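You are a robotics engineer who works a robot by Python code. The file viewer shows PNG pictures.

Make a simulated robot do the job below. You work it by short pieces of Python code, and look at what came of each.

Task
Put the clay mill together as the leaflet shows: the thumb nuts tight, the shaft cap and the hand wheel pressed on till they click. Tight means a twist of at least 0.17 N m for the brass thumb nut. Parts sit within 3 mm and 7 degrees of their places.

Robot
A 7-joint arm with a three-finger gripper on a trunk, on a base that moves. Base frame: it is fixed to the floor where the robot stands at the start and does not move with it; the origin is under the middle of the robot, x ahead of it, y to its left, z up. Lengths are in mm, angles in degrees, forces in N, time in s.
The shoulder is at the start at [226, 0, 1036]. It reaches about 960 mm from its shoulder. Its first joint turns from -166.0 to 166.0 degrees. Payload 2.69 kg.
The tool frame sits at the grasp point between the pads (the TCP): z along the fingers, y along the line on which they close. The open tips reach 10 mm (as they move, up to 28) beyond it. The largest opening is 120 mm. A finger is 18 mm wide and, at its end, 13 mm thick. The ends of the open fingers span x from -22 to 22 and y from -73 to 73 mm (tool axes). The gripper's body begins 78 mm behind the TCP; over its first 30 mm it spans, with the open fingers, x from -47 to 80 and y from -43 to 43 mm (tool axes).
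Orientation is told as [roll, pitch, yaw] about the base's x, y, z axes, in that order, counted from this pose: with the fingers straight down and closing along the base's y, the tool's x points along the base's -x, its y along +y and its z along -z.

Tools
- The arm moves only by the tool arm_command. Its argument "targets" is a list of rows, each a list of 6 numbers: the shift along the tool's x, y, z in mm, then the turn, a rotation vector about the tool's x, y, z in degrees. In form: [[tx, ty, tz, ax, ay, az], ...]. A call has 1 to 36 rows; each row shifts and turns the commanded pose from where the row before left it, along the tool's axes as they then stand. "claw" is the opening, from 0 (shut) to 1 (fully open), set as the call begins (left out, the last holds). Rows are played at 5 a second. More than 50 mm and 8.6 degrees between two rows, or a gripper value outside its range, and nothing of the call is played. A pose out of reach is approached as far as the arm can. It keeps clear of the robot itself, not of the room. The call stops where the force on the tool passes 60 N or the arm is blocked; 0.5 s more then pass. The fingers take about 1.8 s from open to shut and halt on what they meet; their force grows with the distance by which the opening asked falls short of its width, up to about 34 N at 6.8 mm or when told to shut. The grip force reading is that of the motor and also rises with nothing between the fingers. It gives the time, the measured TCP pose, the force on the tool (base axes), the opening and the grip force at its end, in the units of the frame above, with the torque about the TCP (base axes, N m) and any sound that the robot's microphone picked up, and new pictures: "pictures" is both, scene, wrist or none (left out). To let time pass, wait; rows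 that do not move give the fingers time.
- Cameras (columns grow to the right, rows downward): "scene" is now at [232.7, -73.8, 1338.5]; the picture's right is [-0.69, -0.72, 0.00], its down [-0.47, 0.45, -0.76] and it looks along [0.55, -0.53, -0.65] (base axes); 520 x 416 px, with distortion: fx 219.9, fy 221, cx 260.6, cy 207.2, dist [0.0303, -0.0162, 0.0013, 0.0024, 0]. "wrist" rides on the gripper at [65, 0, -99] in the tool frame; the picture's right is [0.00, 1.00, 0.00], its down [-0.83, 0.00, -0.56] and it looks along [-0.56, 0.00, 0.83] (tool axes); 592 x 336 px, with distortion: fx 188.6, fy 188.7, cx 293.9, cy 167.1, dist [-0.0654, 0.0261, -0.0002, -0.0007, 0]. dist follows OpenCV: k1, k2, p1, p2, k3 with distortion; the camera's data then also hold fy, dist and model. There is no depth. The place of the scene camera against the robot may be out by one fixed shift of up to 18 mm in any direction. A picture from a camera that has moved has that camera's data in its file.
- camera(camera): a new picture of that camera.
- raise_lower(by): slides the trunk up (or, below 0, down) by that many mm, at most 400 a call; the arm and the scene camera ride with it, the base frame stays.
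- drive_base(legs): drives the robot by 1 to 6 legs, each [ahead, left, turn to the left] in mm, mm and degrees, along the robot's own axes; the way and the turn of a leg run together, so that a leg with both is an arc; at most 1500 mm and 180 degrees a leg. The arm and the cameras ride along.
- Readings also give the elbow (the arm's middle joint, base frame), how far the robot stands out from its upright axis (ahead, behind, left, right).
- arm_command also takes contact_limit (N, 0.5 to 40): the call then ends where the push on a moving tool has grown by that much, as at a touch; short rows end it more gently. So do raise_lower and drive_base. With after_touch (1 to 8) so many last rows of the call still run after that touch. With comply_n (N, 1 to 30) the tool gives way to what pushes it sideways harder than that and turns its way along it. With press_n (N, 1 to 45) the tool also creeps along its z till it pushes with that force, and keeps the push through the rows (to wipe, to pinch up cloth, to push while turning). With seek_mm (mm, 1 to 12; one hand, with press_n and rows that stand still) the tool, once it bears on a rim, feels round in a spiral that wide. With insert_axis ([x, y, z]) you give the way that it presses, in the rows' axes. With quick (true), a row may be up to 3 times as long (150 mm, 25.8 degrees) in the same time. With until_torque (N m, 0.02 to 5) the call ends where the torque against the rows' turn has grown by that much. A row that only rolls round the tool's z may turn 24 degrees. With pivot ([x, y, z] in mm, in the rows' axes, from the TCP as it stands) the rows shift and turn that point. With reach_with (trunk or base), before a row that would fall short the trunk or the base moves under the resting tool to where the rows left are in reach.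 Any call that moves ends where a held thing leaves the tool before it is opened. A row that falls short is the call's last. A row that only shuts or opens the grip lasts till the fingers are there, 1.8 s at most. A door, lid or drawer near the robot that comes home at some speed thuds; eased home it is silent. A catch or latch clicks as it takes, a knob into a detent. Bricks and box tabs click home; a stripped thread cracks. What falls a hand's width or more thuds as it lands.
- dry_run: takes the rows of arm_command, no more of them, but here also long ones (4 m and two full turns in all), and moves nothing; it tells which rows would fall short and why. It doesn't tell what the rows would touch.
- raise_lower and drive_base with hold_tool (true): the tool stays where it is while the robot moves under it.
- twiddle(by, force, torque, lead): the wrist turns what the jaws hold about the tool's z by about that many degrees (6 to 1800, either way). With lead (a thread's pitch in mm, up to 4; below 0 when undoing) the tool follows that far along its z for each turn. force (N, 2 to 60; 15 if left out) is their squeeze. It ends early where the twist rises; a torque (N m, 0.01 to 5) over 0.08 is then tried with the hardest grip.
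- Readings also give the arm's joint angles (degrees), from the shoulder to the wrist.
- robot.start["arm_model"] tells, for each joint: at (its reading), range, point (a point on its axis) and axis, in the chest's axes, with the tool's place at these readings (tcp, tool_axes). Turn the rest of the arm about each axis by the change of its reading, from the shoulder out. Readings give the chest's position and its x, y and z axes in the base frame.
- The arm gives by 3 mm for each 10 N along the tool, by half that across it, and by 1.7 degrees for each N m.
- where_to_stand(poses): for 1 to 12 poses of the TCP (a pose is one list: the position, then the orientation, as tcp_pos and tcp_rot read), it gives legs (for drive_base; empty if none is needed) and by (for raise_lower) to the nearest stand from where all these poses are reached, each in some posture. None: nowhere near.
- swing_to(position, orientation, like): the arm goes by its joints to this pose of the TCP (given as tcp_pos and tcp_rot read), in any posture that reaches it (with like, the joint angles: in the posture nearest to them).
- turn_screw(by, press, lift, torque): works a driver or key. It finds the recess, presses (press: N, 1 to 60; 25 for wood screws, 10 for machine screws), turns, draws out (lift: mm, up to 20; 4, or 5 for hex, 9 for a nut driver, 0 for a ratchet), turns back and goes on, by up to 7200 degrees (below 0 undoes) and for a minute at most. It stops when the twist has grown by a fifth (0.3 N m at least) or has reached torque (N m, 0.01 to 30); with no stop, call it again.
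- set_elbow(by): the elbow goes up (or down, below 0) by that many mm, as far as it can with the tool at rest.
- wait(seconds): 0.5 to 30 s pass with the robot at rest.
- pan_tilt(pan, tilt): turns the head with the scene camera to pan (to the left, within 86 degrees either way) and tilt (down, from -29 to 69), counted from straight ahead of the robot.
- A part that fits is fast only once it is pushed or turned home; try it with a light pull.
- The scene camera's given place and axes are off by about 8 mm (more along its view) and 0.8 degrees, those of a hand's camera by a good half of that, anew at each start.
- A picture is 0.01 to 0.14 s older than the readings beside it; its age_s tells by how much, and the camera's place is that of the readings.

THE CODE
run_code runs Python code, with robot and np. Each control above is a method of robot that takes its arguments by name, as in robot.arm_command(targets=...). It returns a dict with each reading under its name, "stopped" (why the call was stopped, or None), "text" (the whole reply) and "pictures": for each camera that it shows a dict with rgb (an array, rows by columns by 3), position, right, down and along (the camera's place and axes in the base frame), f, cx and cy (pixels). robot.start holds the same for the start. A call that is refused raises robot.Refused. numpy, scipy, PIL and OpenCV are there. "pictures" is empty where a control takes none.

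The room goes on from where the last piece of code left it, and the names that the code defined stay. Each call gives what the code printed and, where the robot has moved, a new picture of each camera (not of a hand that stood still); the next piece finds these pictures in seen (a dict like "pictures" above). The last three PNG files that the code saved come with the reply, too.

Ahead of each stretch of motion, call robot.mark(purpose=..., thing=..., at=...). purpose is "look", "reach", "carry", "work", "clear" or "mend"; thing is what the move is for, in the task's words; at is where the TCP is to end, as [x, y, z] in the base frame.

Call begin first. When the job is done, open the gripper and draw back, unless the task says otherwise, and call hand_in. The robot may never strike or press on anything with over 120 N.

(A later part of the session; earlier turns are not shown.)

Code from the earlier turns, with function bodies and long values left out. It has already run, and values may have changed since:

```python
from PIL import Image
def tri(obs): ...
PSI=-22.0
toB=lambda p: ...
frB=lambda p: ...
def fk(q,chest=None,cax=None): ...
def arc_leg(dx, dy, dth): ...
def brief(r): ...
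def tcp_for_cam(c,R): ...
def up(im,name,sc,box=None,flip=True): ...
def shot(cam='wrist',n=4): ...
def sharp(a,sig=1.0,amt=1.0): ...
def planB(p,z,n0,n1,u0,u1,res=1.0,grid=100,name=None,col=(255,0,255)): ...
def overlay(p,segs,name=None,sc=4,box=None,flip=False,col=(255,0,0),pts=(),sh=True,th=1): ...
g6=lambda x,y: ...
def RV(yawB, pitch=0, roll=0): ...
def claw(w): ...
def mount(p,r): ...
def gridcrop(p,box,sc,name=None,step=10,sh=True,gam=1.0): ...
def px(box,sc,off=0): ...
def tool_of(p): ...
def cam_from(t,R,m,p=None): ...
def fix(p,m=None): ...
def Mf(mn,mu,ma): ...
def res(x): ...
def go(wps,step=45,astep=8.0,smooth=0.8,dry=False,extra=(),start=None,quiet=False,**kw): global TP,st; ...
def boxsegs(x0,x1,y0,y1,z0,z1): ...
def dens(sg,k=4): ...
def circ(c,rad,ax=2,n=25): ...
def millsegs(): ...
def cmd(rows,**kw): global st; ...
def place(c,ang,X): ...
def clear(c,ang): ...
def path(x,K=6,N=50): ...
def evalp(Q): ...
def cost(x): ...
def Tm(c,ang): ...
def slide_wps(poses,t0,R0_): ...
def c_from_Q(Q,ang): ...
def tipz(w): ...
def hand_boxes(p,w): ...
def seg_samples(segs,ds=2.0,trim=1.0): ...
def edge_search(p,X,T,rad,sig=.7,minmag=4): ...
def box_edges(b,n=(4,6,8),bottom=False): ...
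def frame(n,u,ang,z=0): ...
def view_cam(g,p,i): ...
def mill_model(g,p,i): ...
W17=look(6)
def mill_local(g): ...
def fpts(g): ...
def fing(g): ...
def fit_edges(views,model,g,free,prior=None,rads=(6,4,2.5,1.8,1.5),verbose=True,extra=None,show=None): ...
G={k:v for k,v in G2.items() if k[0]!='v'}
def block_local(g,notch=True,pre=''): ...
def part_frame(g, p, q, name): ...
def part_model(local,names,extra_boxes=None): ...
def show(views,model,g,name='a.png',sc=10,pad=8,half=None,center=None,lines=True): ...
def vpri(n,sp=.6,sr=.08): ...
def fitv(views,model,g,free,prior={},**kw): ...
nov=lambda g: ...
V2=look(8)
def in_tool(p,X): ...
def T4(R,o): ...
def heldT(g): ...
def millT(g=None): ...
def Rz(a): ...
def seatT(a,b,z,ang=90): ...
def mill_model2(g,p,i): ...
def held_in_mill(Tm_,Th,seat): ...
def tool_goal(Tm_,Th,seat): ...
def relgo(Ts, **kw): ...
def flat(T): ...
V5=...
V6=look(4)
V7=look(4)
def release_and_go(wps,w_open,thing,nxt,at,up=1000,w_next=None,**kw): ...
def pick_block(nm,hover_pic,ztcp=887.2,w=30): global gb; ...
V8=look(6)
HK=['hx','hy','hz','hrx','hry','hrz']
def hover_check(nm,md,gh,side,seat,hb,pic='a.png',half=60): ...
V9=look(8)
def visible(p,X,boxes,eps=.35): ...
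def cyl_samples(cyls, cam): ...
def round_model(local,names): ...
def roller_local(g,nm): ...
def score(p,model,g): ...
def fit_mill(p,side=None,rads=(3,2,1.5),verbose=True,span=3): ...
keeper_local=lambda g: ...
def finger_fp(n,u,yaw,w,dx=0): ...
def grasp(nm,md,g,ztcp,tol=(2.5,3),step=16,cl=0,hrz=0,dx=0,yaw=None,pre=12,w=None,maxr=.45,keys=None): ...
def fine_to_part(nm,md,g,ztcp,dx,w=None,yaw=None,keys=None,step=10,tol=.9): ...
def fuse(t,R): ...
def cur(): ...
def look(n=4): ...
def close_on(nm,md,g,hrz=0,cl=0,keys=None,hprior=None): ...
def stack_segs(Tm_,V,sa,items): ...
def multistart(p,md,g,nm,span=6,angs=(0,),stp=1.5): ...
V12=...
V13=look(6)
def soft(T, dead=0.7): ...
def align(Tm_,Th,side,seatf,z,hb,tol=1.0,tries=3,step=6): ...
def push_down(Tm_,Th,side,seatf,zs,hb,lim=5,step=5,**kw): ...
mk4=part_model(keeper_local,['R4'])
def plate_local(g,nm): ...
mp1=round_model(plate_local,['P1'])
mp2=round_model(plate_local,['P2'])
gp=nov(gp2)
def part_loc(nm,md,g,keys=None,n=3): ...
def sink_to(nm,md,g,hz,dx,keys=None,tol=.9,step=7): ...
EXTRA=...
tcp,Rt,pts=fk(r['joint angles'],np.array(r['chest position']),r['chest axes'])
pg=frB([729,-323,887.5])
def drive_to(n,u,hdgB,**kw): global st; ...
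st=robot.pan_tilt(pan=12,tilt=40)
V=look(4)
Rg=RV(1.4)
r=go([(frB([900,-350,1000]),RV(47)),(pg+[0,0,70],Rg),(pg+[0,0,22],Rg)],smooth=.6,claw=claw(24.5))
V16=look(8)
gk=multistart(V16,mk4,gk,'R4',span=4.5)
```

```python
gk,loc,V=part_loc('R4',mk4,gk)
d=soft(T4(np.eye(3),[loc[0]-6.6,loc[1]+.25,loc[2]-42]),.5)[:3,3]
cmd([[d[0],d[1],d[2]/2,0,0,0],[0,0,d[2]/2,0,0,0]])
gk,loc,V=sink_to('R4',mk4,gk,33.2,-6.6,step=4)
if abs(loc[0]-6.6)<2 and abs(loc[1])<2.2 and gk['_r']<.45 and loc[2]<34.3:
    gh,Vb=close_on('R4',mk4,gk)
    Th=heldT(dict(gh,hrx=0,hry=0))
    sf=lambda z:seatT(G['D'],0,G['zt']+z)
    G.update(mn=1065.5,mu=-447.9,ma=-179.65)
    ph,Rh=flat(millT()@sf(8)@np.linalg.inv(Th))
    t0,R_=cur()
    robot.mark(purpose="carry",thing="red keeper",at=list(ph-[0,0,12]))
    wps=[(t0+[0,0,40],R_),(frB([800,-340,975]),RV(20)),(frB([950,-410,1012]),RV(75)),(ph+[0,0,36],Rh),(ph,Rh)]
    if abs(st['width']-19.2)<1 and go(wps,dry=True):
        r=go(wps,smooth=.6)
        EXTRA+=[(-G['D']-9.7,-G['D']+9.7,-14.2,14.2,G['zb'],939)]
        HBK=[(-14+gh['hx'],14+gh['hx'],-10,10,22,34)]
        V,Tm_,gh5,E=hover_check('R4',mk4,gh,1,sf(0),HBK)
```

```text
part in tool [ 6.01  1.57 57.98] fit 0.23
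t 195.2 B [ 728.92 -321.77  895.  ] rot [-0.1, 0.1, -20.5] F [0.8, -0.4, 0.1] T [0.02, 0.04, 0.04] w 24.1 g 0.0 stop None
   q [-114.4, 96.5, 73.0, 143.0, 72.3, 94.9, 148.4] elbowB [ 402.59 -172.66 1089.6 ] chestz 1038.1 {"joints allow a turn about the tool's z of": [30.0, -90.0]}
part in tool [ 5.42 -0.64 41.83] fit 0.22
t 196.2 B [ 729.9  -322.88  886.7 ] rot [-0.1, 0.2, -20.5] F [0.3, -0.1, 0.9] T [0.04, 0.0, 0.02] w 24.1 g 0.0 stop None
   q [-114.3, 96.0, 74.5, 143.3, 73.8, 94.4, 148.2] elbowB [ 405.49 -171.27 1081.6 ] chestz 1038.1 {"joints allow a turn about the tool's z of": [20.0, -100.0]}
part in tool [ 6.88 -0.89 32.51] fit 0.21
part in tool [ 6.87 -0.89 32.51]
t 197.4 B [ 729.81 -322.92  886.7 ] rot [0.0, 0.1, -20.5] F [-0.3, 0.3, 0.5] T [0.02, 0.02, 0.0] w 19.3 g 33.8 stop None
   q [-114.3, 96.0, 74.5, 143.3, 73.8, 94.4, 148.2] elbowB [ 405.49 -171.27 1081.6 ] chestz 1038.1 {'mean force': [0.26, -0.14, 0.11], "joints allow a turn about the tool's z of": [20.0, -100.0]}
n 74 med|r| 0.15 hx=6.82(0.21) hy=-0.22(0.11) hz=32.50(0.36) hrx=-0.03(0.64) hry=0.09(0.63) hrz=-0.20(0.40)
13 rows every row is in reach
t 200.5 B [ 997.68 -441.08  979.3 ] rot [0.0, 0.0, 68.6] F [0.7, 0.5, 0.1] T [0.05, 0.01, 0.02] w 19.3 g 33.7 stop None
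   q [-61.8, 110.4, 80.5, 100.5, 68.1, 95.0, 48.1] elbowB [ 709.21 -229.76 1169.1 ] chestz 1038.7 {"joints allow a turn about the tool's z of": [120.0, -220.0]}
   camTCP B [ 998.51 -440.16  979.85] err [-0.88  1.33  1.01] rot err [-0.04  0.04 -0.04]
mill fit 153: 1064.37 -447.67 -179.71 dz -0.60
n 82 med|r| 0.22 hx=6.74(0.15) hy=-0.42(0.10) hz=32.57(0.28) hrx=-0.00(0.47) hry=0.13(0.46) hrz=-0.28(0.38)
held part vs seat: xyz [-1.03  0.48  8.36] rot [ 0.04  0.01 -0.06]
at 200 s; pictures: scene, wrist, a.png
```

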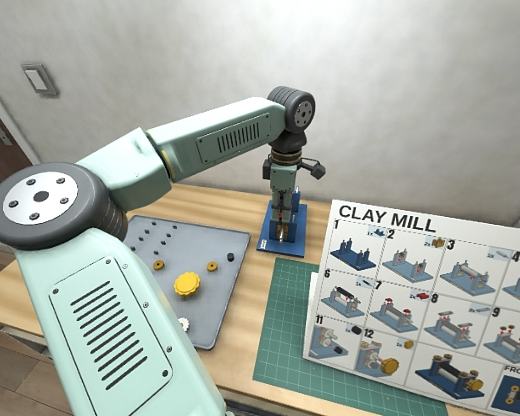

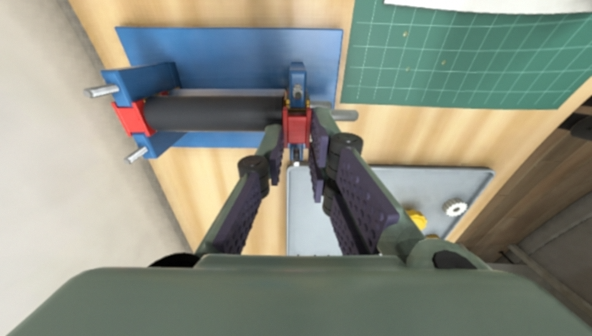

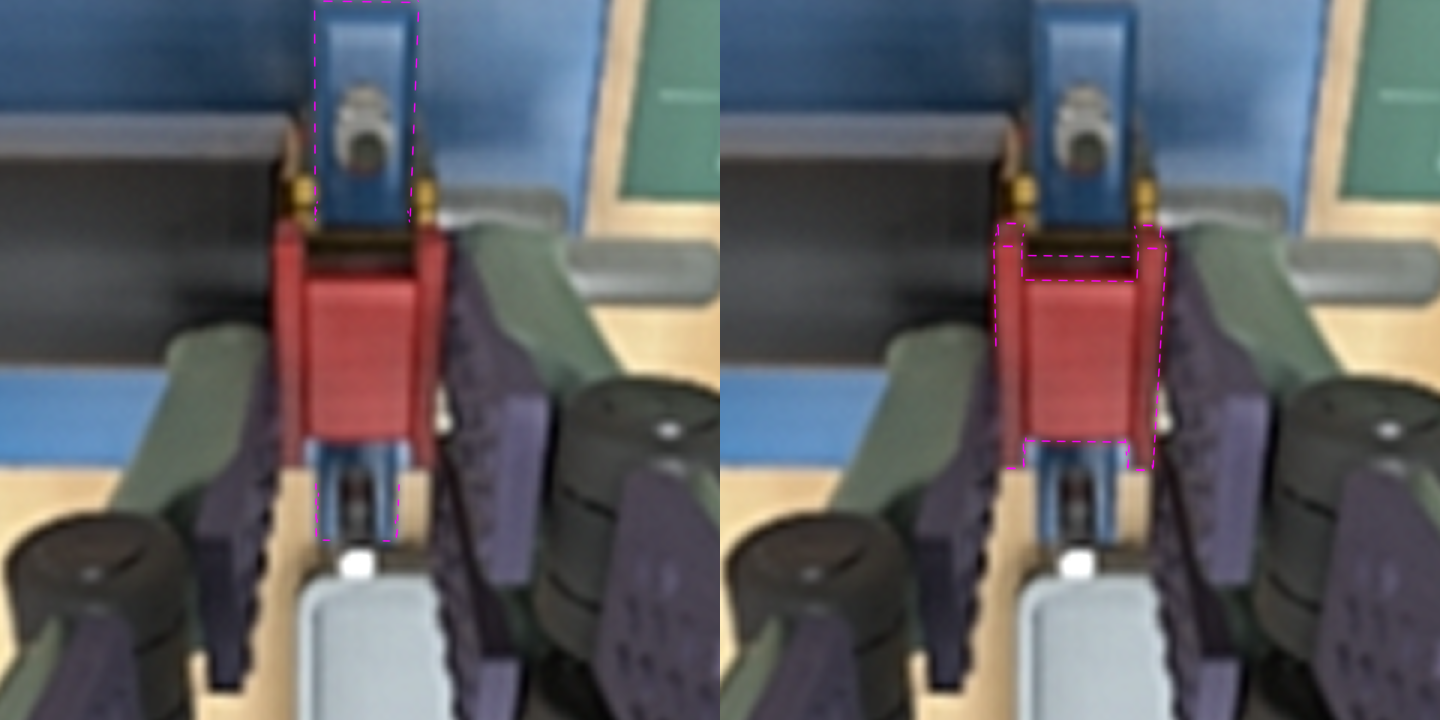

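```python
Th=heldT(dict(gh,hrx=0,hry=0,hx=gh['hx']+.1))
Tm_,gm,V,E=push_down(Tm_,Th,1,sf,[2.5,-7],HBK,lim=3.5,step=2.2)
if E[2,3]<-3:
    gp['P1a']=170.4;gp['P2a']=178.4
    pg=frB([gp['P1n'],gp['P1u'],885.5]);Rg=RV(gp['P1a'])
    wps=[(frB([900,-270,1000]),RV(130)),(pg+[0,0,65],Rg),(pg+[0,0,26],Rg)]
    if go([(cur()[0]+[0,0,45],cur()[1])]+wps+[(pg,Rg)],dry=True):
        r=release_and_go(wps,27,"red keeper","top plate",pg,up=998)
        V17=look(6)
        gp=multistart(V17,mp1,gp,'P1',span=3);gp=multistart(V17,mp2,gp,'P2',span=3)
        overlay(V17,[frB(np.c_[f,np.full(5,858)]) for nm,w in (('P1',27),('P2',23)) for f in finger_fp(gp[nm+'n'],gp[nm+'u'],gp[nm+'a'],w)],'a.png',5,(120,30,400,200))
        gridcrop(shot('scene',6),(245,170,325,260),10,'b.png')
```

```text
t 202.7 B [ 998.03 -441.69  968.2 ] rot [0.0, 0.0, 68.5] F [0.1, 0.9, -0.8] T [0.01, -0.05, 0.01] w 19.3 g 34.4 stop stopped in row 8: the force on the tool changed by as much as was asked; the commanded pose now lies on the row's line, as far along as the tool got
   q [-61.9, 109.6, 81.4, 101.4, 69.0, 94.1, 47.9] elbowB [ 709.76 -226.84 1164.8 ] chestz 1038.6 {"joints allow a turn about the tool's z of": [120.0, -220.0], 'stopped in row 8': "the force on the tool changed by as much as was asked; the commanded pose now lies on the row's line, as far along as the tool got"}
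   camTCP B [ 998.99 -440.75  967.95] err [ 0.61 -0.17  3.52] rot err [-0.12  0.01  0.01]
mill fit 150: 1064.86 -447.52 -179.63 dz -0.15
held part vs seat: xyz [-0.24  0.27 -3.02] rot [ 0.05 -0.07 -0.07]
13 rows every row is in reach
t 206.2 B [ 796.82 -101.17  913.  ] rot [-0.2, 0.2, 148.3] F [-0.2, 0.0, -0.6] T [-0.02, 0.0, 0.0] w 27.3 g 0.0 stop None
   q [-108.7, 106.4, 86.9, 102.7, 73.4, 89.2, 15.5] elbowB [ 441.72 -173.14 1139.5 ] chestz 1038.9 {"joints allow a turn about the tool's z of": [160.0, -50.0]}
   camTCP B [ 797.25 -100.43  914.03] err [-0.33 -1.86  2.53] rot err [ 0.05 -0.26 -0.11]
P1 score 105 796.93 -97.98 170.70
P2 score 132 806.24 -5.53 178.45
at 206 s; pictures: scene, wrist, a.png, b.png
```

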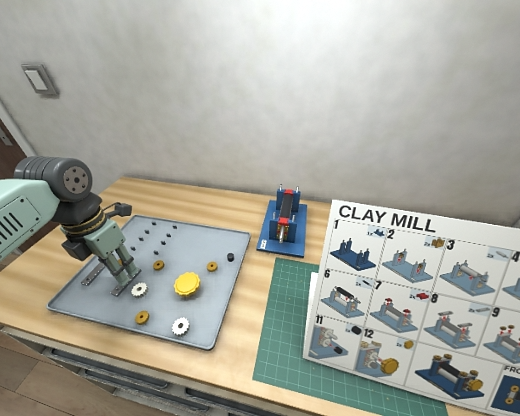

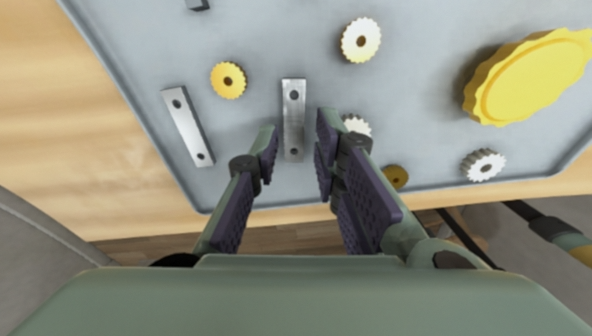

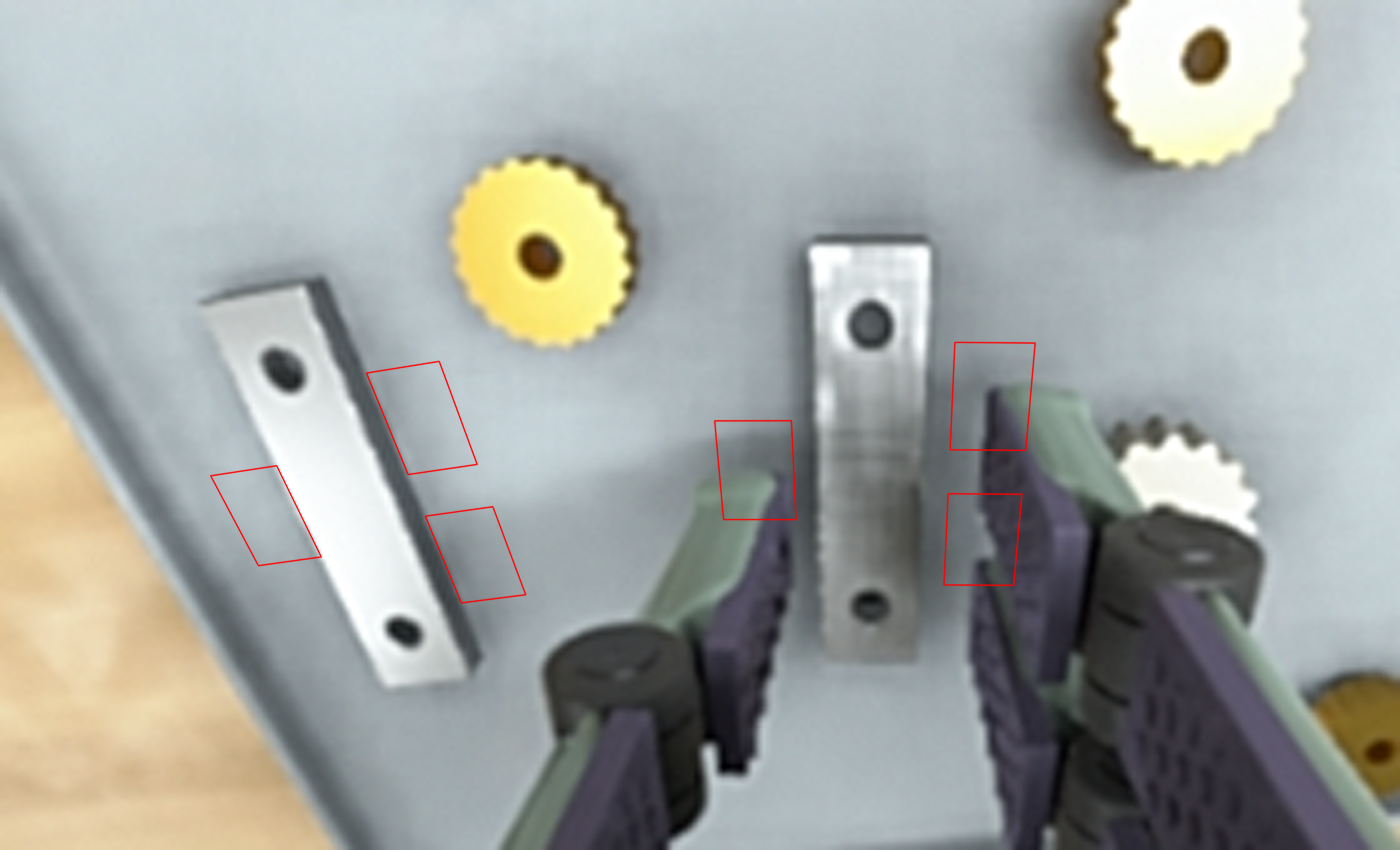

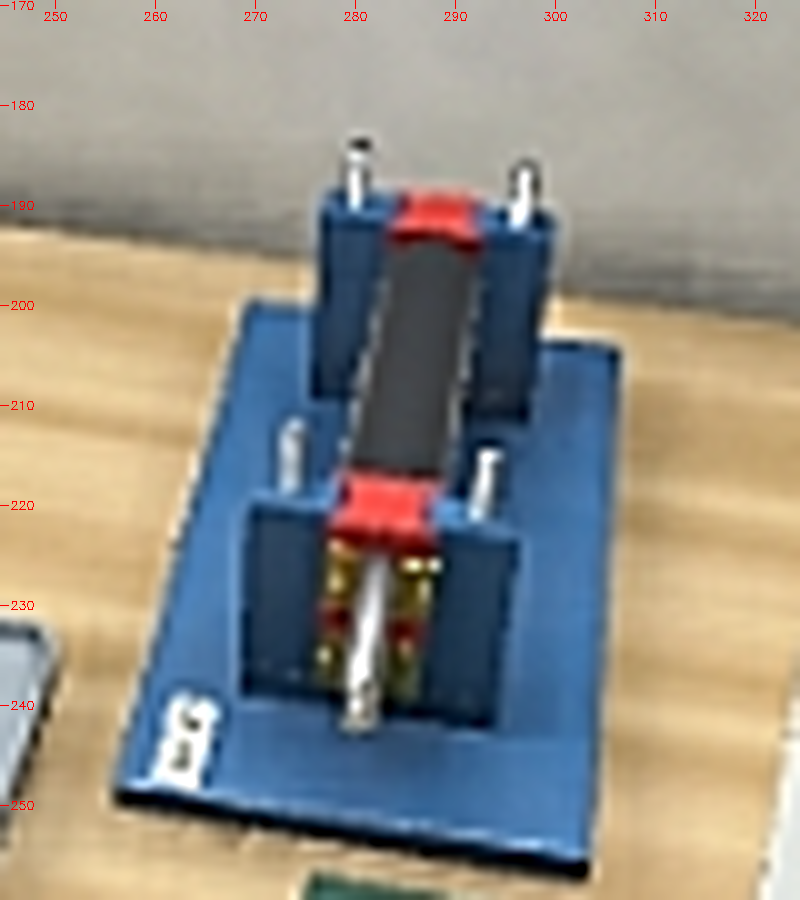

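```python
gp,loc,V=sink_to('P1',mp1,gp,31.2,0,step=9)
if abs(loc[0])<3 and abs(loc[1])<3 and gp['_r']<.45:
    gh,Vb=close_on('P1',mp1,gp)
    show([Vb],mp1,gh,'b.png',half=60)
    Th=heldT(dict(gh,hrx=0,hry=0))
    sf=lambda z:seatT(-G['D'],0,G['zs']+z)
    ph,Rh=flat(millT()@sf(8)@np.linalg.inv(Th))
    t0,R_=cur()
    robot.mark(purpose="carry",thing="top plate",at=list(ph-[0,0,29]))
    wps=[(t0+[0,0,45],R_),(frB([880,-180,980]),RV(150)),(frB([1075,-385,1022]),RV(98)),(ph+[0,0,20],Rh),(ph,Rh)]
    if abs(st['width']-18.4)<1 and go(wps,dry=True):
        r=go(wps,smooth=.6)
        EXTRA+=[(G['D']-9.7,G['D']+9.7,-14.2,14.2,G['zb'],939)]
        HBP=[(-37.5+gh['hx'],37.5+gh['hx'],-9.6,9.6,23,32)]
        V,Tm_,gh5,E=hover_check('P1',mp1,gh,None,sf(0),HBP)
        overlay(V,stack_segs(Tm_,V,1,[(906.3,928.3),(928.3,938.5)]),'c.png',9,(390,60,500,160))
```

```text
part in tool [-0.91 -2.19 60.01] fit 0.28
t 207.7 B [796.29 -98.8  884.4 ] rot [-0.2, 0.0, 148.2] F [-0.1, 0.1, 0.5] T [0.0, 0.0, 0.0] w 27.3 g 0.2 stop None
   q [-108.5, 104.5, 89.4, 103.4, 76.0, 87.1, 15.3] elbowB [ 441.37 -168.53 1129.2 ] chestz 1038.9 {"joints allow a turn about the tool's z of": [150.0, -80.0]}
part in tool [ 0.03  0.08 31.2 ] fit 0.31
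part in tool [ 0.03  0.08 31.2 ]
t 208.7 B [796.39 -98.76 884.4 ] rot [-0.2, 0.0, 148.2] F [0.8, -0.5, 0.1] T [-0.01, 0.04, 0.03] w 18.0 g 33.4 stop None
   q [-108.5, 104.5, 89.4, 103.4, 75.9, 87.2, 15.3] elbowB [ 441.37 -168.53 1129.2 ] chestz 1038.9 {'mean force': [0.09, -0.32, 0.16], "joints allow a turn about the tool's z of": [150.0, -80.0]}
n 118 med|r| 0.36 hx=-0.06(0.15) hy=-0.42(0.11) hz=31.41(0.31) hrx=0.07(0.66) hry=-0.23(0.41) hrz=-0.19(0.18)
13 rows every row is in reach
t 211.8 B [1131.94 -446.37  996.7 ] rot [0.0, 0.0, 68.9] F [0.1, 1.0, -0.5] T [0.01, -0.01, 0.0] w 18.0 g 33.4 stop None
   q [-40.1, 108.8, 86.9, 65.2, 74.0, 100.4, 62.2] elbowB [ 803.   -315.35 1154.7 ] chestz 1038.9 {"joints allow a turn about the tool's z of": [110.0, -240.0]}
   camTCP B [1132.58 -445.11  996.72] err [ 1.67  2.45 -2.19] rot err [-0.08  0.04  0.34]
mill fit 110: 1065.33 -447.21 -179.79 dz -1.09
n 106 med|r| 0.24 hx=-0.38(0.14) hy=-0.22(0.09) hz=31.55(0.26) hrx=0.10(0.48) hry=-0.18(0.33) hrz=-0.05(0.16)
held part vs seat: xyz [-2.26  1.62  4.57] rot [ 0.07 -0.14  0.61]
at 212 s; pictures: scene, wrist, b.png, a.png, c.png
```

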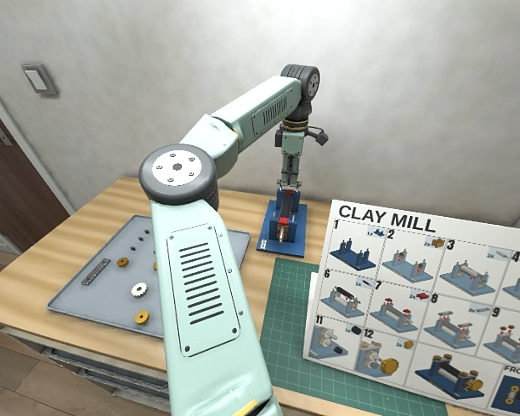

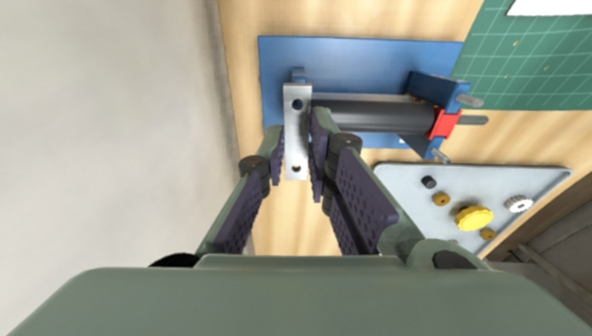

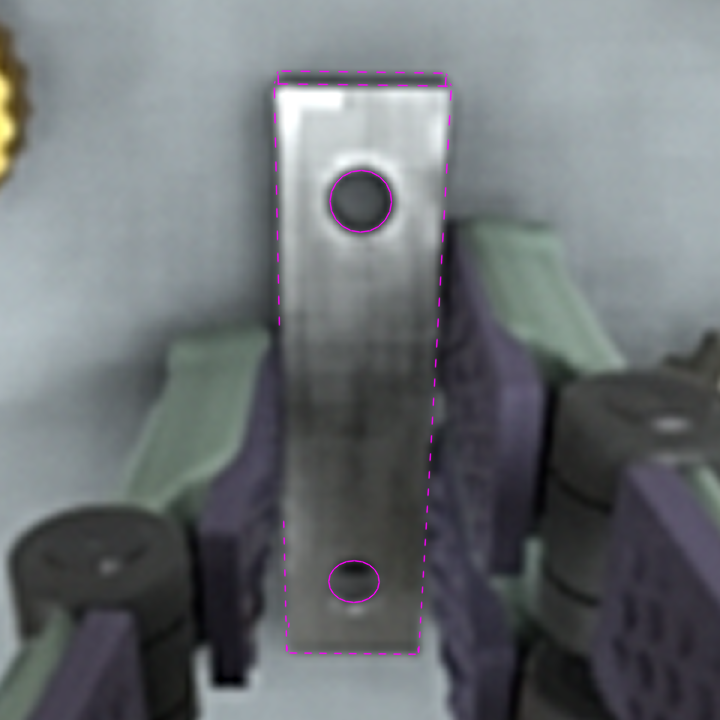

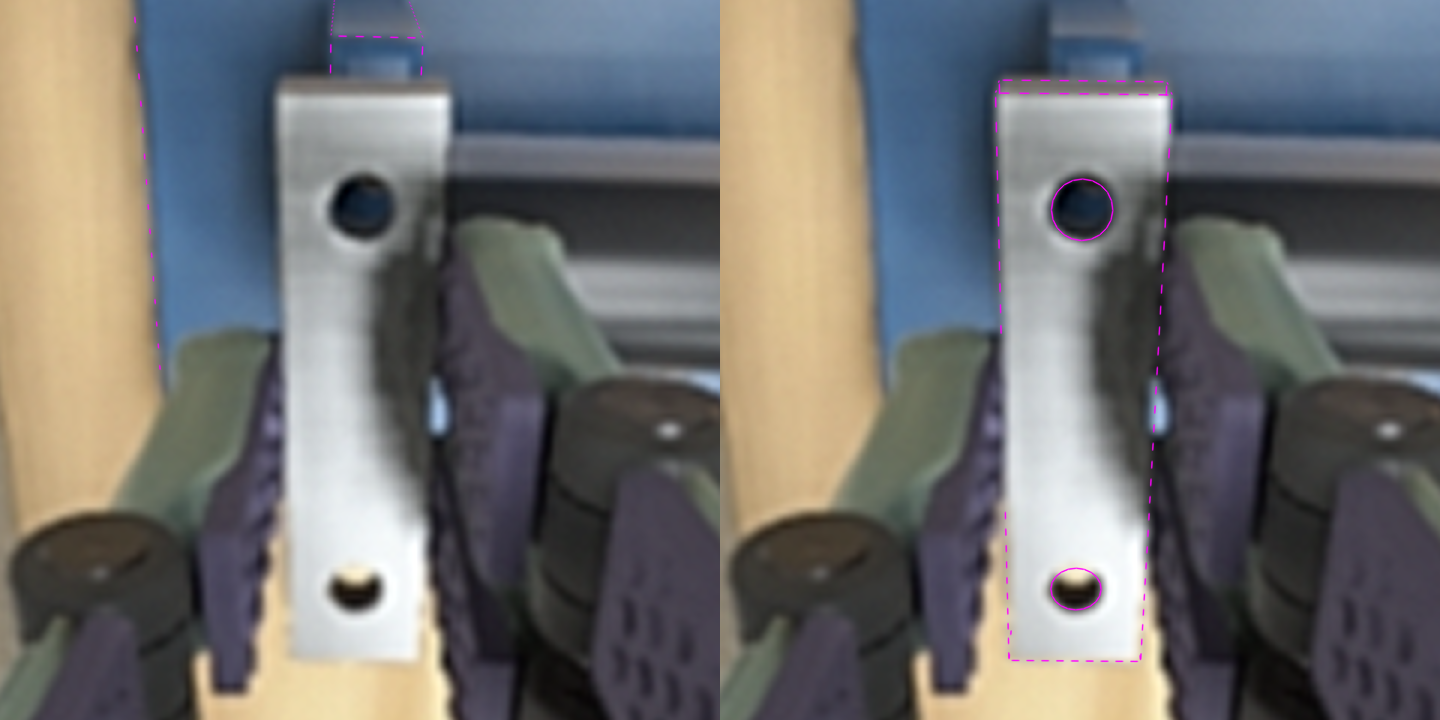

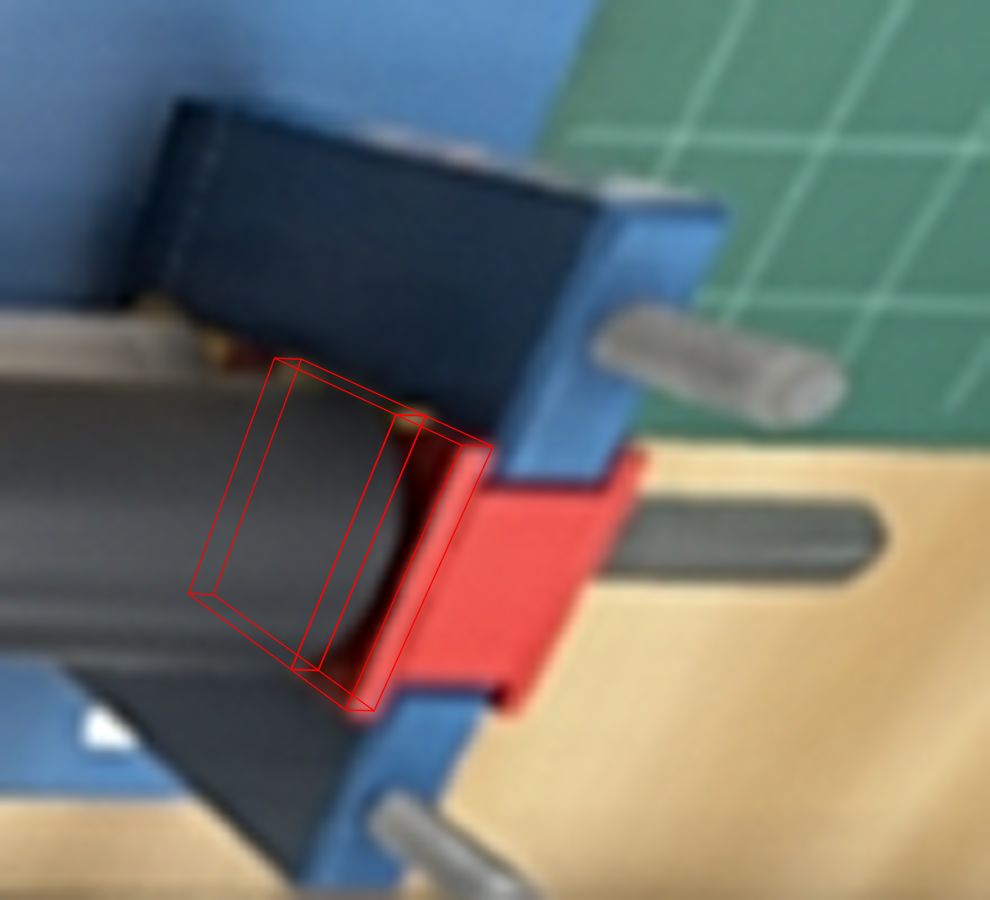

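```python
Vp=V
def stud_model(g,p,i):
    q=view_cam(g,p,i);R,o=frame(g['mn'],g['mu'],g['ma'],0);e,bx=mill_local(g);X,T=seg_samples(e,trim=1.5)
    cy=[(2,g['zt']+2,g['zs']-.5,g['sr'],9,0,0,[sa*(g['D']+g['sd']),sb*g['ws'],0]) for sa in (-1,1) for sb in (-1,1)]
    cy+=[(2,g['zs']-1,g['zs'],g['sr']-.7,0,0,12,c[7]) for c in cy]
    X2,T2=cyl_samples(cy,(q['position']-o)@R)
    B=[(R,o,b) for b in bx]+hand_boxes(q,p['w'])+[(q['R'],q['t'],b) for b in p.get('hb',[])]
    return q,np.vstack([X,X2])@R.T+o,np.vstack([T,T2])@R.T,B
vs=[W17,V5,V6,V7]
for v in vs: v.pop('held',None);v.pop('mp',None)
g=dict(G,sr=2.9,sd=0.,mn=1065.7,mu=-447.9)
pr=vpri(4,.9,.12);g.update({k:0. for k in pr})
g=fit_edges(vs,stud_model,g,list(pr),prior=pr,rads=(2.5,1.5),verbose=False)
g=fit_edges(vs,stud_model,g,list(pr)+['sr','sd','ws','zs'],prior=pr,rads=(1.8,1.3,1.2))
Image.fromarray(np.hstack([show([W17],stud_model,g,None,half=50,center=(135,90)),show([V5],stud_model,{k.replace('v1_','v0_'):v for k,v in g.items() if not k.startswith('v0_')},None,half=60,center=(460,130))])).save('a.png')
```

```text
n 1293 med|r| 0.18 sr=2.90(0.03) sd=-0.11(0.05) ws=24.89(0.05) zs=960.64(0.14)
at 212 s; pictures: a.png
```

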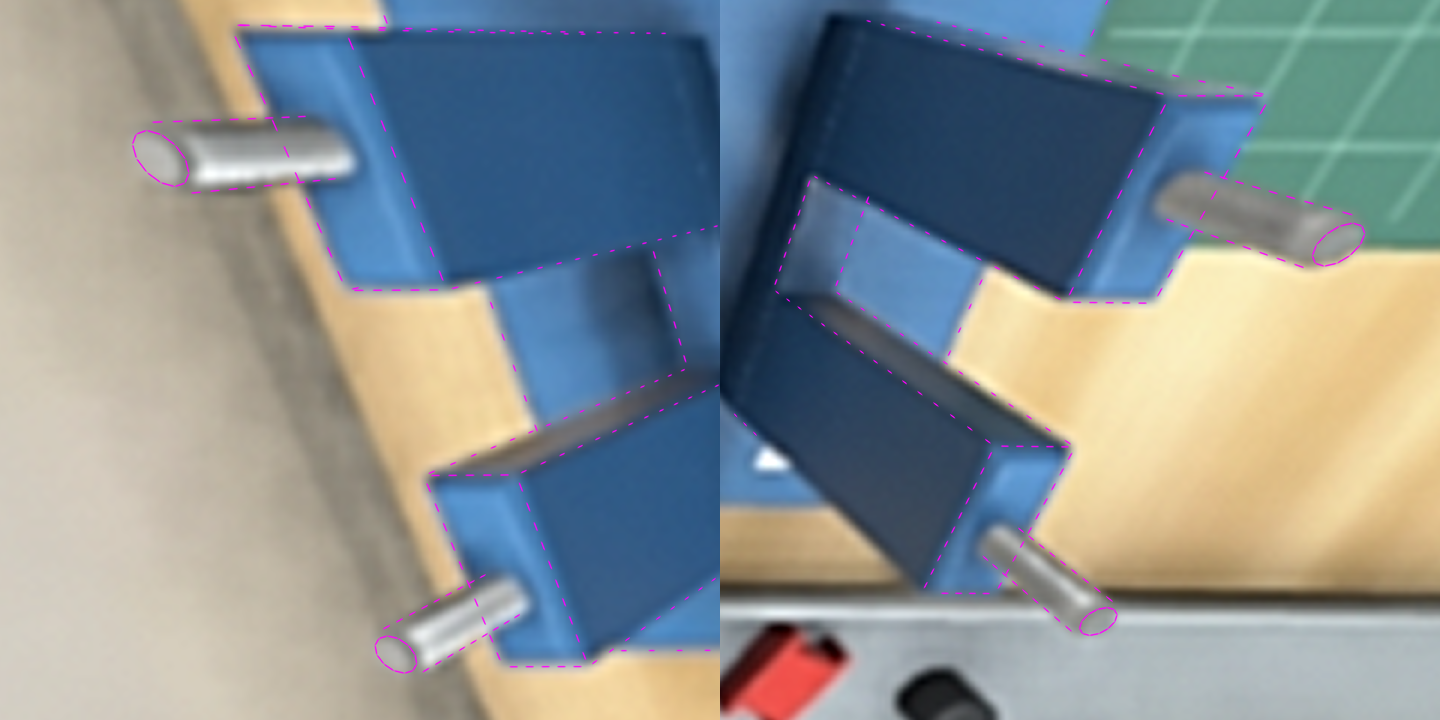

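```python
G.update(zs=960.6,ws=24.9)
Th=heldT(dict(gh5,hrx=0,hry=0,hx=(gh5['hx']+gh['hx'])/2+.1,hy=-.25))
Tm_,gm,V,E=align(Tm_,Th,None,sf,3,HBP,tol=.9,tries=2)
Tm_,gm,V,E=push_down(Tm_,Th,None,sf,[1.5,-6,936-G['zs']],HBP,lim=5,step=3)
V['held']='P1';g2=fit_edges([V],mp1,gh5,HK,prior=dict(hz=.5,hrx=1.,hry=1.),rads=(2,1.5))
show([V],mp1,g2,'a.png',half=62,center=(297,130));
```

```text
mill fit 111: 1064.49 -447.61 -179.78 dz -1.31
held part vs seat: xyz [-0.53  0.09  4.13] rot [ 0.07 -0.1   0.02]
t 215.3 B [1130.18 -447.08  971.4 ] rot [0.0, 0.1, 68.4] F [0.4, -0.9, -0.7] T [0.02, 0.0, 0.0] w 18.0 g 34.0 stop stopped in row 10: the force on the tool changed by as much as was asked; the commanded pose now lies on the row's line, as far along as the tool got
   q [-41.3, 107.0, 87.6, 68.3, 74.9, 98.2, 61.3] elbowB [ 800.66 -308.21 1146.4 ] chestz 1038.8 {"joints allow a turn about the tool's z of": [110.0, -240.0], 'stopped in row 10': "the force on the tool changed by as much as was asked; the commanded pose now lies on the row's line, as far along as the tool got"}
   camTCP B [1130.32 -447.1   972.22] err [0.2  0.12 3.36] rot err [-0.09  0.02  0.06]
mill fit 103: 1065.32 -447.87 -179.78 dz -0.87
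held part vs seat: xyz [ -0.58  -0.53 -20.8 ] rot [ 0.08 -0.11  0.07]
n 92 med|r| 0.29 hx=-0.56(0.20) hy=-0.25(0.13) hz=31.93(0.40) hrx=0.24(0.90) hry=0.02(0.51) hrz=-0.18(0.16)
at 215 s; pictures: scene, wrist, a.png
```

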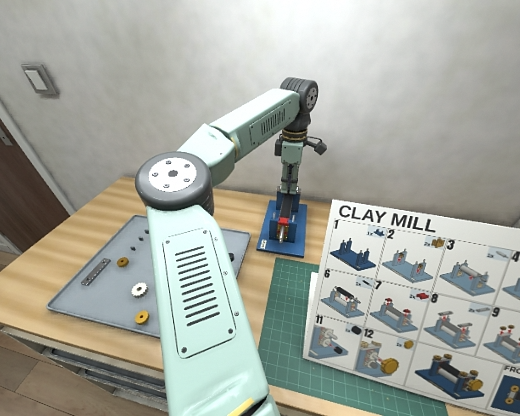

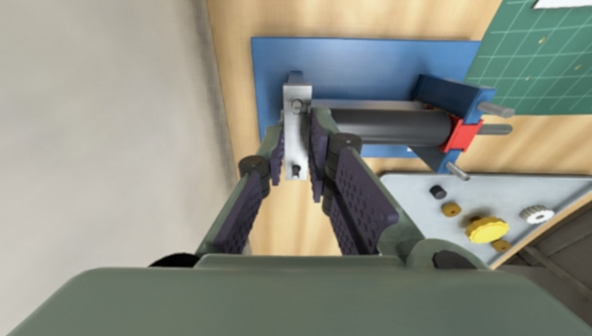

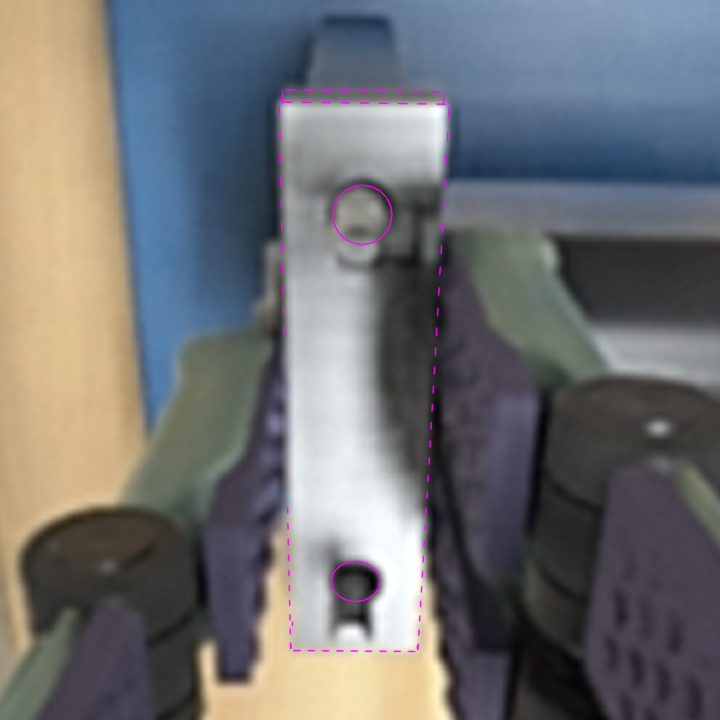

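```python
pg=frB([gp['P2n'],gp['P2u'],885.5]);Rg=RV(gp['P2a'])
wps=[(frB([980,-240,1005]),RV(130)),(pg+[0,0,65],Rg),(pg+[0,0,26],Rg)]
assert go([(cur()[0]+[0,0,45],cur()[1])]+wps+[(pg,Rg)],dry=True)
r=release_and_go(wps,26,"top plate","second top plate",pg,up=1000)
V18=look(6)
gp=multistart(V18,mp2,gp,'P2',span=3)
gp,loc,V=sink_to('P2',mp2,gp,31.2,0,step=9)
if abs(loc[0])<3 and abs(loc[1])<3 and gp['_r']<.45 and not st['stopped']:
    gh,Vb=close_on('P2',mp2,gp)
    show([Vb],mp2,gh,'b.png',half=60)
    Th=heldT(dict(gh,hrx=0,hry=0))
    sf=lambda z:seatT(G['D'],0,G['zs']+z)
    ph,Rh=flat(millT()@sf(8)@np.linalg.inv(Th))
    t0,R_=cur()
    robot.mark(purpose="carry",thing="top plate",at=list(ph-[0,0,29]))
    wps=[(t0+[0,0,45],R_),(frB([860,-130,980]),RV(155)),(frB([975,-385,1022]),RV(98)),(ph+[0,0,20],Rh),(ph,Rh)]
    if abs(st['width']-18.4)<1 and go(wps,dry=True):
        r=go(wps,smooth=.6)
        EXTRA+=[(-G['D']-9.5,-G['D']+9.5,-37.3,37.3,937.5,947)]
        HBP=[(-37.5+gh['hx'],37.5+gh['hx'],-9.6,9.6,23,32)]
        V,Tm_,gh5,E=hover_check('P2',mp2,gh,None,sf(0),HBP)
```

```text
15 rows every row is in reach
t 219.1 B [807.19  -1.1  917.4 ] rot [-0.4, -0.2, 156.3] F [1.0, 0.7, 0.8] T [0.01, 0.02, -0.02] w 26.6 g 0.0 stop None
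   q [-101.6, 104.6, 89.8, 80.8, 76.1, 92.4, 22.3] elbowB [ 482.77 -160.76 1127.7 ] chestz 1038.9 {"joints allow a turn about the tool's z of": [150.0, -120.0]}
   camTCP B [808.21   0.43 918.07] err [1.97 5.96 6.57] rot err [ 0.43 -0.08 -0.22]
P2 score 115 807.27 -4.94 178.49
part in tool [-0.67  5.87 64.01] fit 0.23
t 220.8 B [807.05 -10.11 884.5 ] rot [-0.5, -0.2, 156.1] F [0.2, -0.8, 0.0] T [0.0, -0.01, 0.0] w 26.6 g 0.0 stop None
   q [-102.7, 102.4, 91.7, 84.5, 78.1, 89.5, 20.4] elbowB [ 473.08 -156.26 1115.6 ] chestz 1038.9 {"joints allow a turn about the tool's z of": [150.0, -160.0]}
part in tool [-0.27 -2.22 31.42] fit 0.27
part in tool [-0.27 -2.22 31.42]
t 222.1 B [806.89  -9.96 884.7 ] rot [-0.5, -0.2, 156.1] F [0.2, 1.4, 0.7] T [-0.02, 0.03, 0.0] w 18.0 g 33.4 stop None
   q [-102.7, 102.4, 91.6, 84.5, 78.1, 89.5, 20.4] elbowB [ 473.08 -156.26 1115.6 ] chestz 1038.9 {'mean force': [-0.03, 0.56, 0.18], "joints allow a turn about the tool's z of": [150.0, -160.0]}
n 118 med|r| 0.26 hx=-0.17(0.16) hy=-0.32(0.11) hz=31.49(0.32) hrx=-0.00(0.67) hry=0.01(0.39) hrz=-0.04(0.17)
13 rows every row is in reach
t 225.0 B [ 998.49 -451.11  999.4 ] rot [0.0, 0.1, 68.6] F [-0.3, -0.3, -1.5] T [0.0, -0.01, -0.03] w 18.0 g 34.1 stop None
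   q [-60.6, 111.6, 78.7, 98.9, 66.6, 97.0, 47.7] elbowB [ 711.4  -235.99 1178.6 ] chestz 1037.2 {"joints allow a turn about the tool's z of": [130.0, -220.0]}
   camTCP B [ 999.96 -449.79 1000.18] err [ 0.61 -1.32  0.09] rot err [-0.03  0.04  0.04]
mill fit 103: 1065.34 -448.18 -179.60 dz -1.01
n 109 med|r| 0.25 hx=-0.25(0.14) hy=-0.22(0.09) hz=31.48(0.26) hrx=-0.03(0.48) hry=0.23(0.33) hrz=0.06(0.15)
held part vs seat: xyz [0.96 0.62 7.1 ] rot [-0.09  0.13  0.09]
at 225 s; pictures: scene, wrist, b.png, a.png
```

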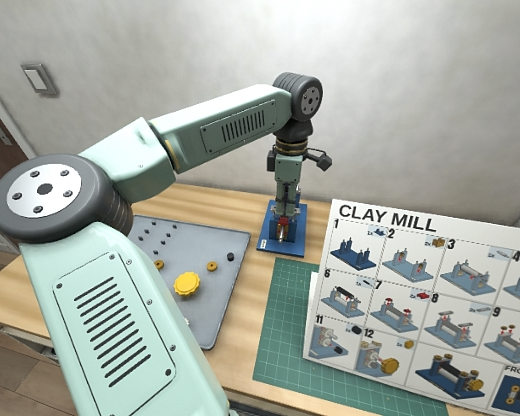

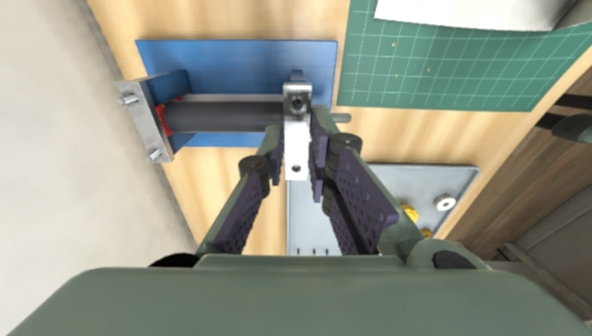

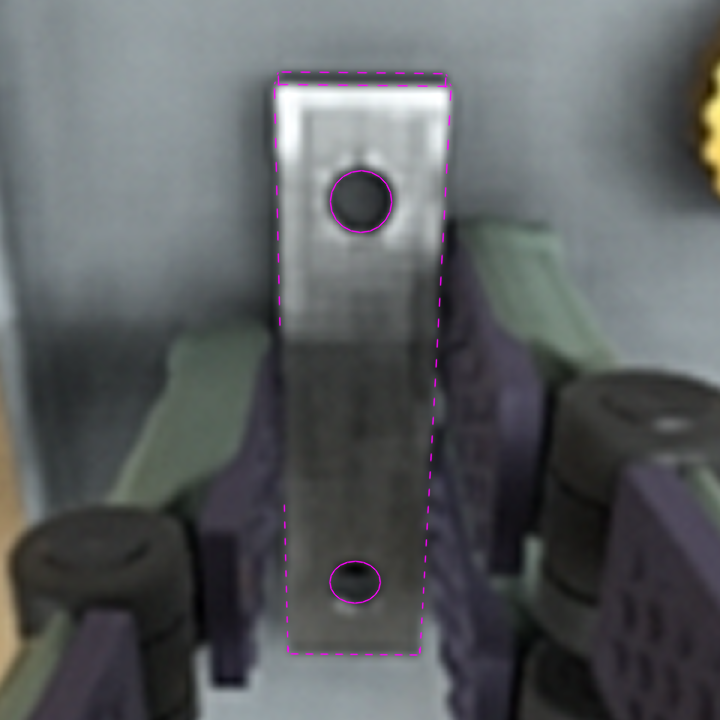

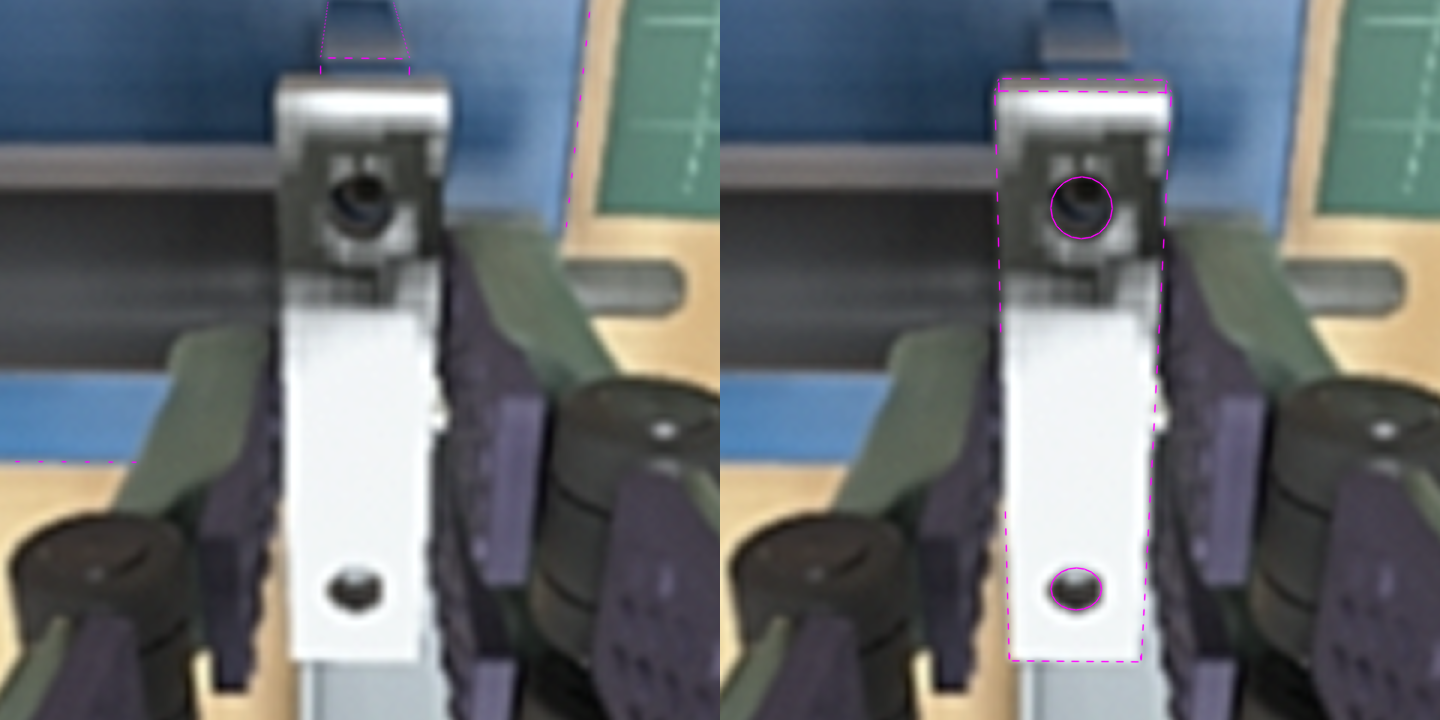

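```python
Th=heldT(dict(gh5,hrx=0,hry=0,hx=(gh5['hx']+gh['hx'])/2+.2,hy=-.2))
Tm_,gm,V,E=align(Tm_,Th,None,sf,3,HBP,tol=1.0,tries=2)
Tm_,gm,V,E=push_down(Tm_,Th,None,sf,[1.5,-6,936-G['zs']],HBP,lim=5,step=3)
V['held']='P2';g2=fit_edges([V],mp2,gh5,HK,prior=dict(hz=.5,hrx=1.,hry=1.),rads=(2,1.5))
show([V],mp2,g2,'a.png',half=62,center=(297,130))
def nut_local(g,nm):
    cy=[(2,0,g['nH'],g['nR'],4,40,60),(2,0,g['nH'],g['nr'],0,0,24)]
    return cy,[cy[0][:4]]
gn=dict(nR=12.8,nH=10,nr=3.0,ztray=854,N1n=873,N1u=-287,N2n=849,N2u=-152,N3n=842,N3u=-52,N4n=729,N4u=-190,N1a=0,N2a=0,N3a=0,N4a=0)
mN={k:round_model(nut_local,[k]) for k in ('N1','N2','N3','N4')}
for k,v in (('N1',V2),('N2',V9),('N3',V17),('N4',V13)): gn=multistart(v,mN[k],gn,k,span=4.5);gn[k+'a']=0
vs=[V2,V9,V17,V13,V8,V12,V18]
for v in vs: v.pop('held',None)
mall=round_model(nut_local,list(mN))
gn2=fitv(vs,mall,gn,['nR','nH','nr','ztray']+[k+c for k in mN for c in 'nu'],prior=dict(ztray=(854,.5)),rads=(2.5,1.8,1.3,1.2));gn=nov(gn2)
Image.fromarray(np.hstack([show([v],mN[k],gn,None)[::2,::2] for k,v in (('N1',V2),('N2',V9),('N3',V17),('N4',V13))])).save('b.png')
```

```text
mill fit 101: 1064.57 -447.57 -179.58 dz -0.13
held part vs seat: xyz [0.42 0.65 3.85] rot [ 0.28 -0.32  0.04]
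t 228.6 B [ 999.04 -448.19  971.8 ] rot [0.4, -0.2, 68.4] F [0.0, 0.2, 0.3] T [0.01, 0.03, -0.01] w 18.0 g 34.3 stop stopped in row 10: the force on the tool changed by as much as was asked; the commanded pose now lies on the row's line, as far along as the tool got
   q [-60.8, 109.7, 80.9, 101.1, 68.7, 95.1, 47.0] elbowB [ 715.63 -233.09 1162.4 ] chestz 1037.1 {"joints allow a turn about the tool's z of": [130.0, -220.0], 'stopped in row 10': "the force on the tool changed by as much as was asked; the commanded pose now lies on the row's line, as far along as the tool got"}
   camTCP B [ 998.63 -447.88  971.7 ] err [-0.14  0.39  4.09] rot err [0.22 0.28 0.04]
mill fit 97: 1064.90 -447.39 -179.57 dz -0.10
held part vs seat: xyz [ -0.07  -0.42 -20.47] rot [-0.33  0.11  0.03]
n 105 med|r| 0.22 hx=-0.26(0.20) hy=-0.23(0.13) hz=31.70(0.39) hrx=-0.16(0.91) hry=0.60(0.50) hrz=0.11(0.15)
N1 score 57 873.54 -287.32 0.24
N2 score 81 850.05 -152.03 -0.55
N3 score 94 840.58 -54.96 -0.33
N4 score 75 726.26 -190.82 -0.21
n 1259 med|r| 0.16 nR=12.55(0.03) nH=12.37(0.12) nr=3.03(0.03) ztray=854.00(0.34) N1n=874.03(0.28) N1u=-286.97(0.37) N2n=850.85(0.24) N2u=-151.99(0.24) N3n=841.18(0.25) N3u=-56.03(0.30) N4n=727.04(0.37) N4u=-189.88(0.35)
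at 229 s; pictures: scene, wrist, a.png, b.png
```

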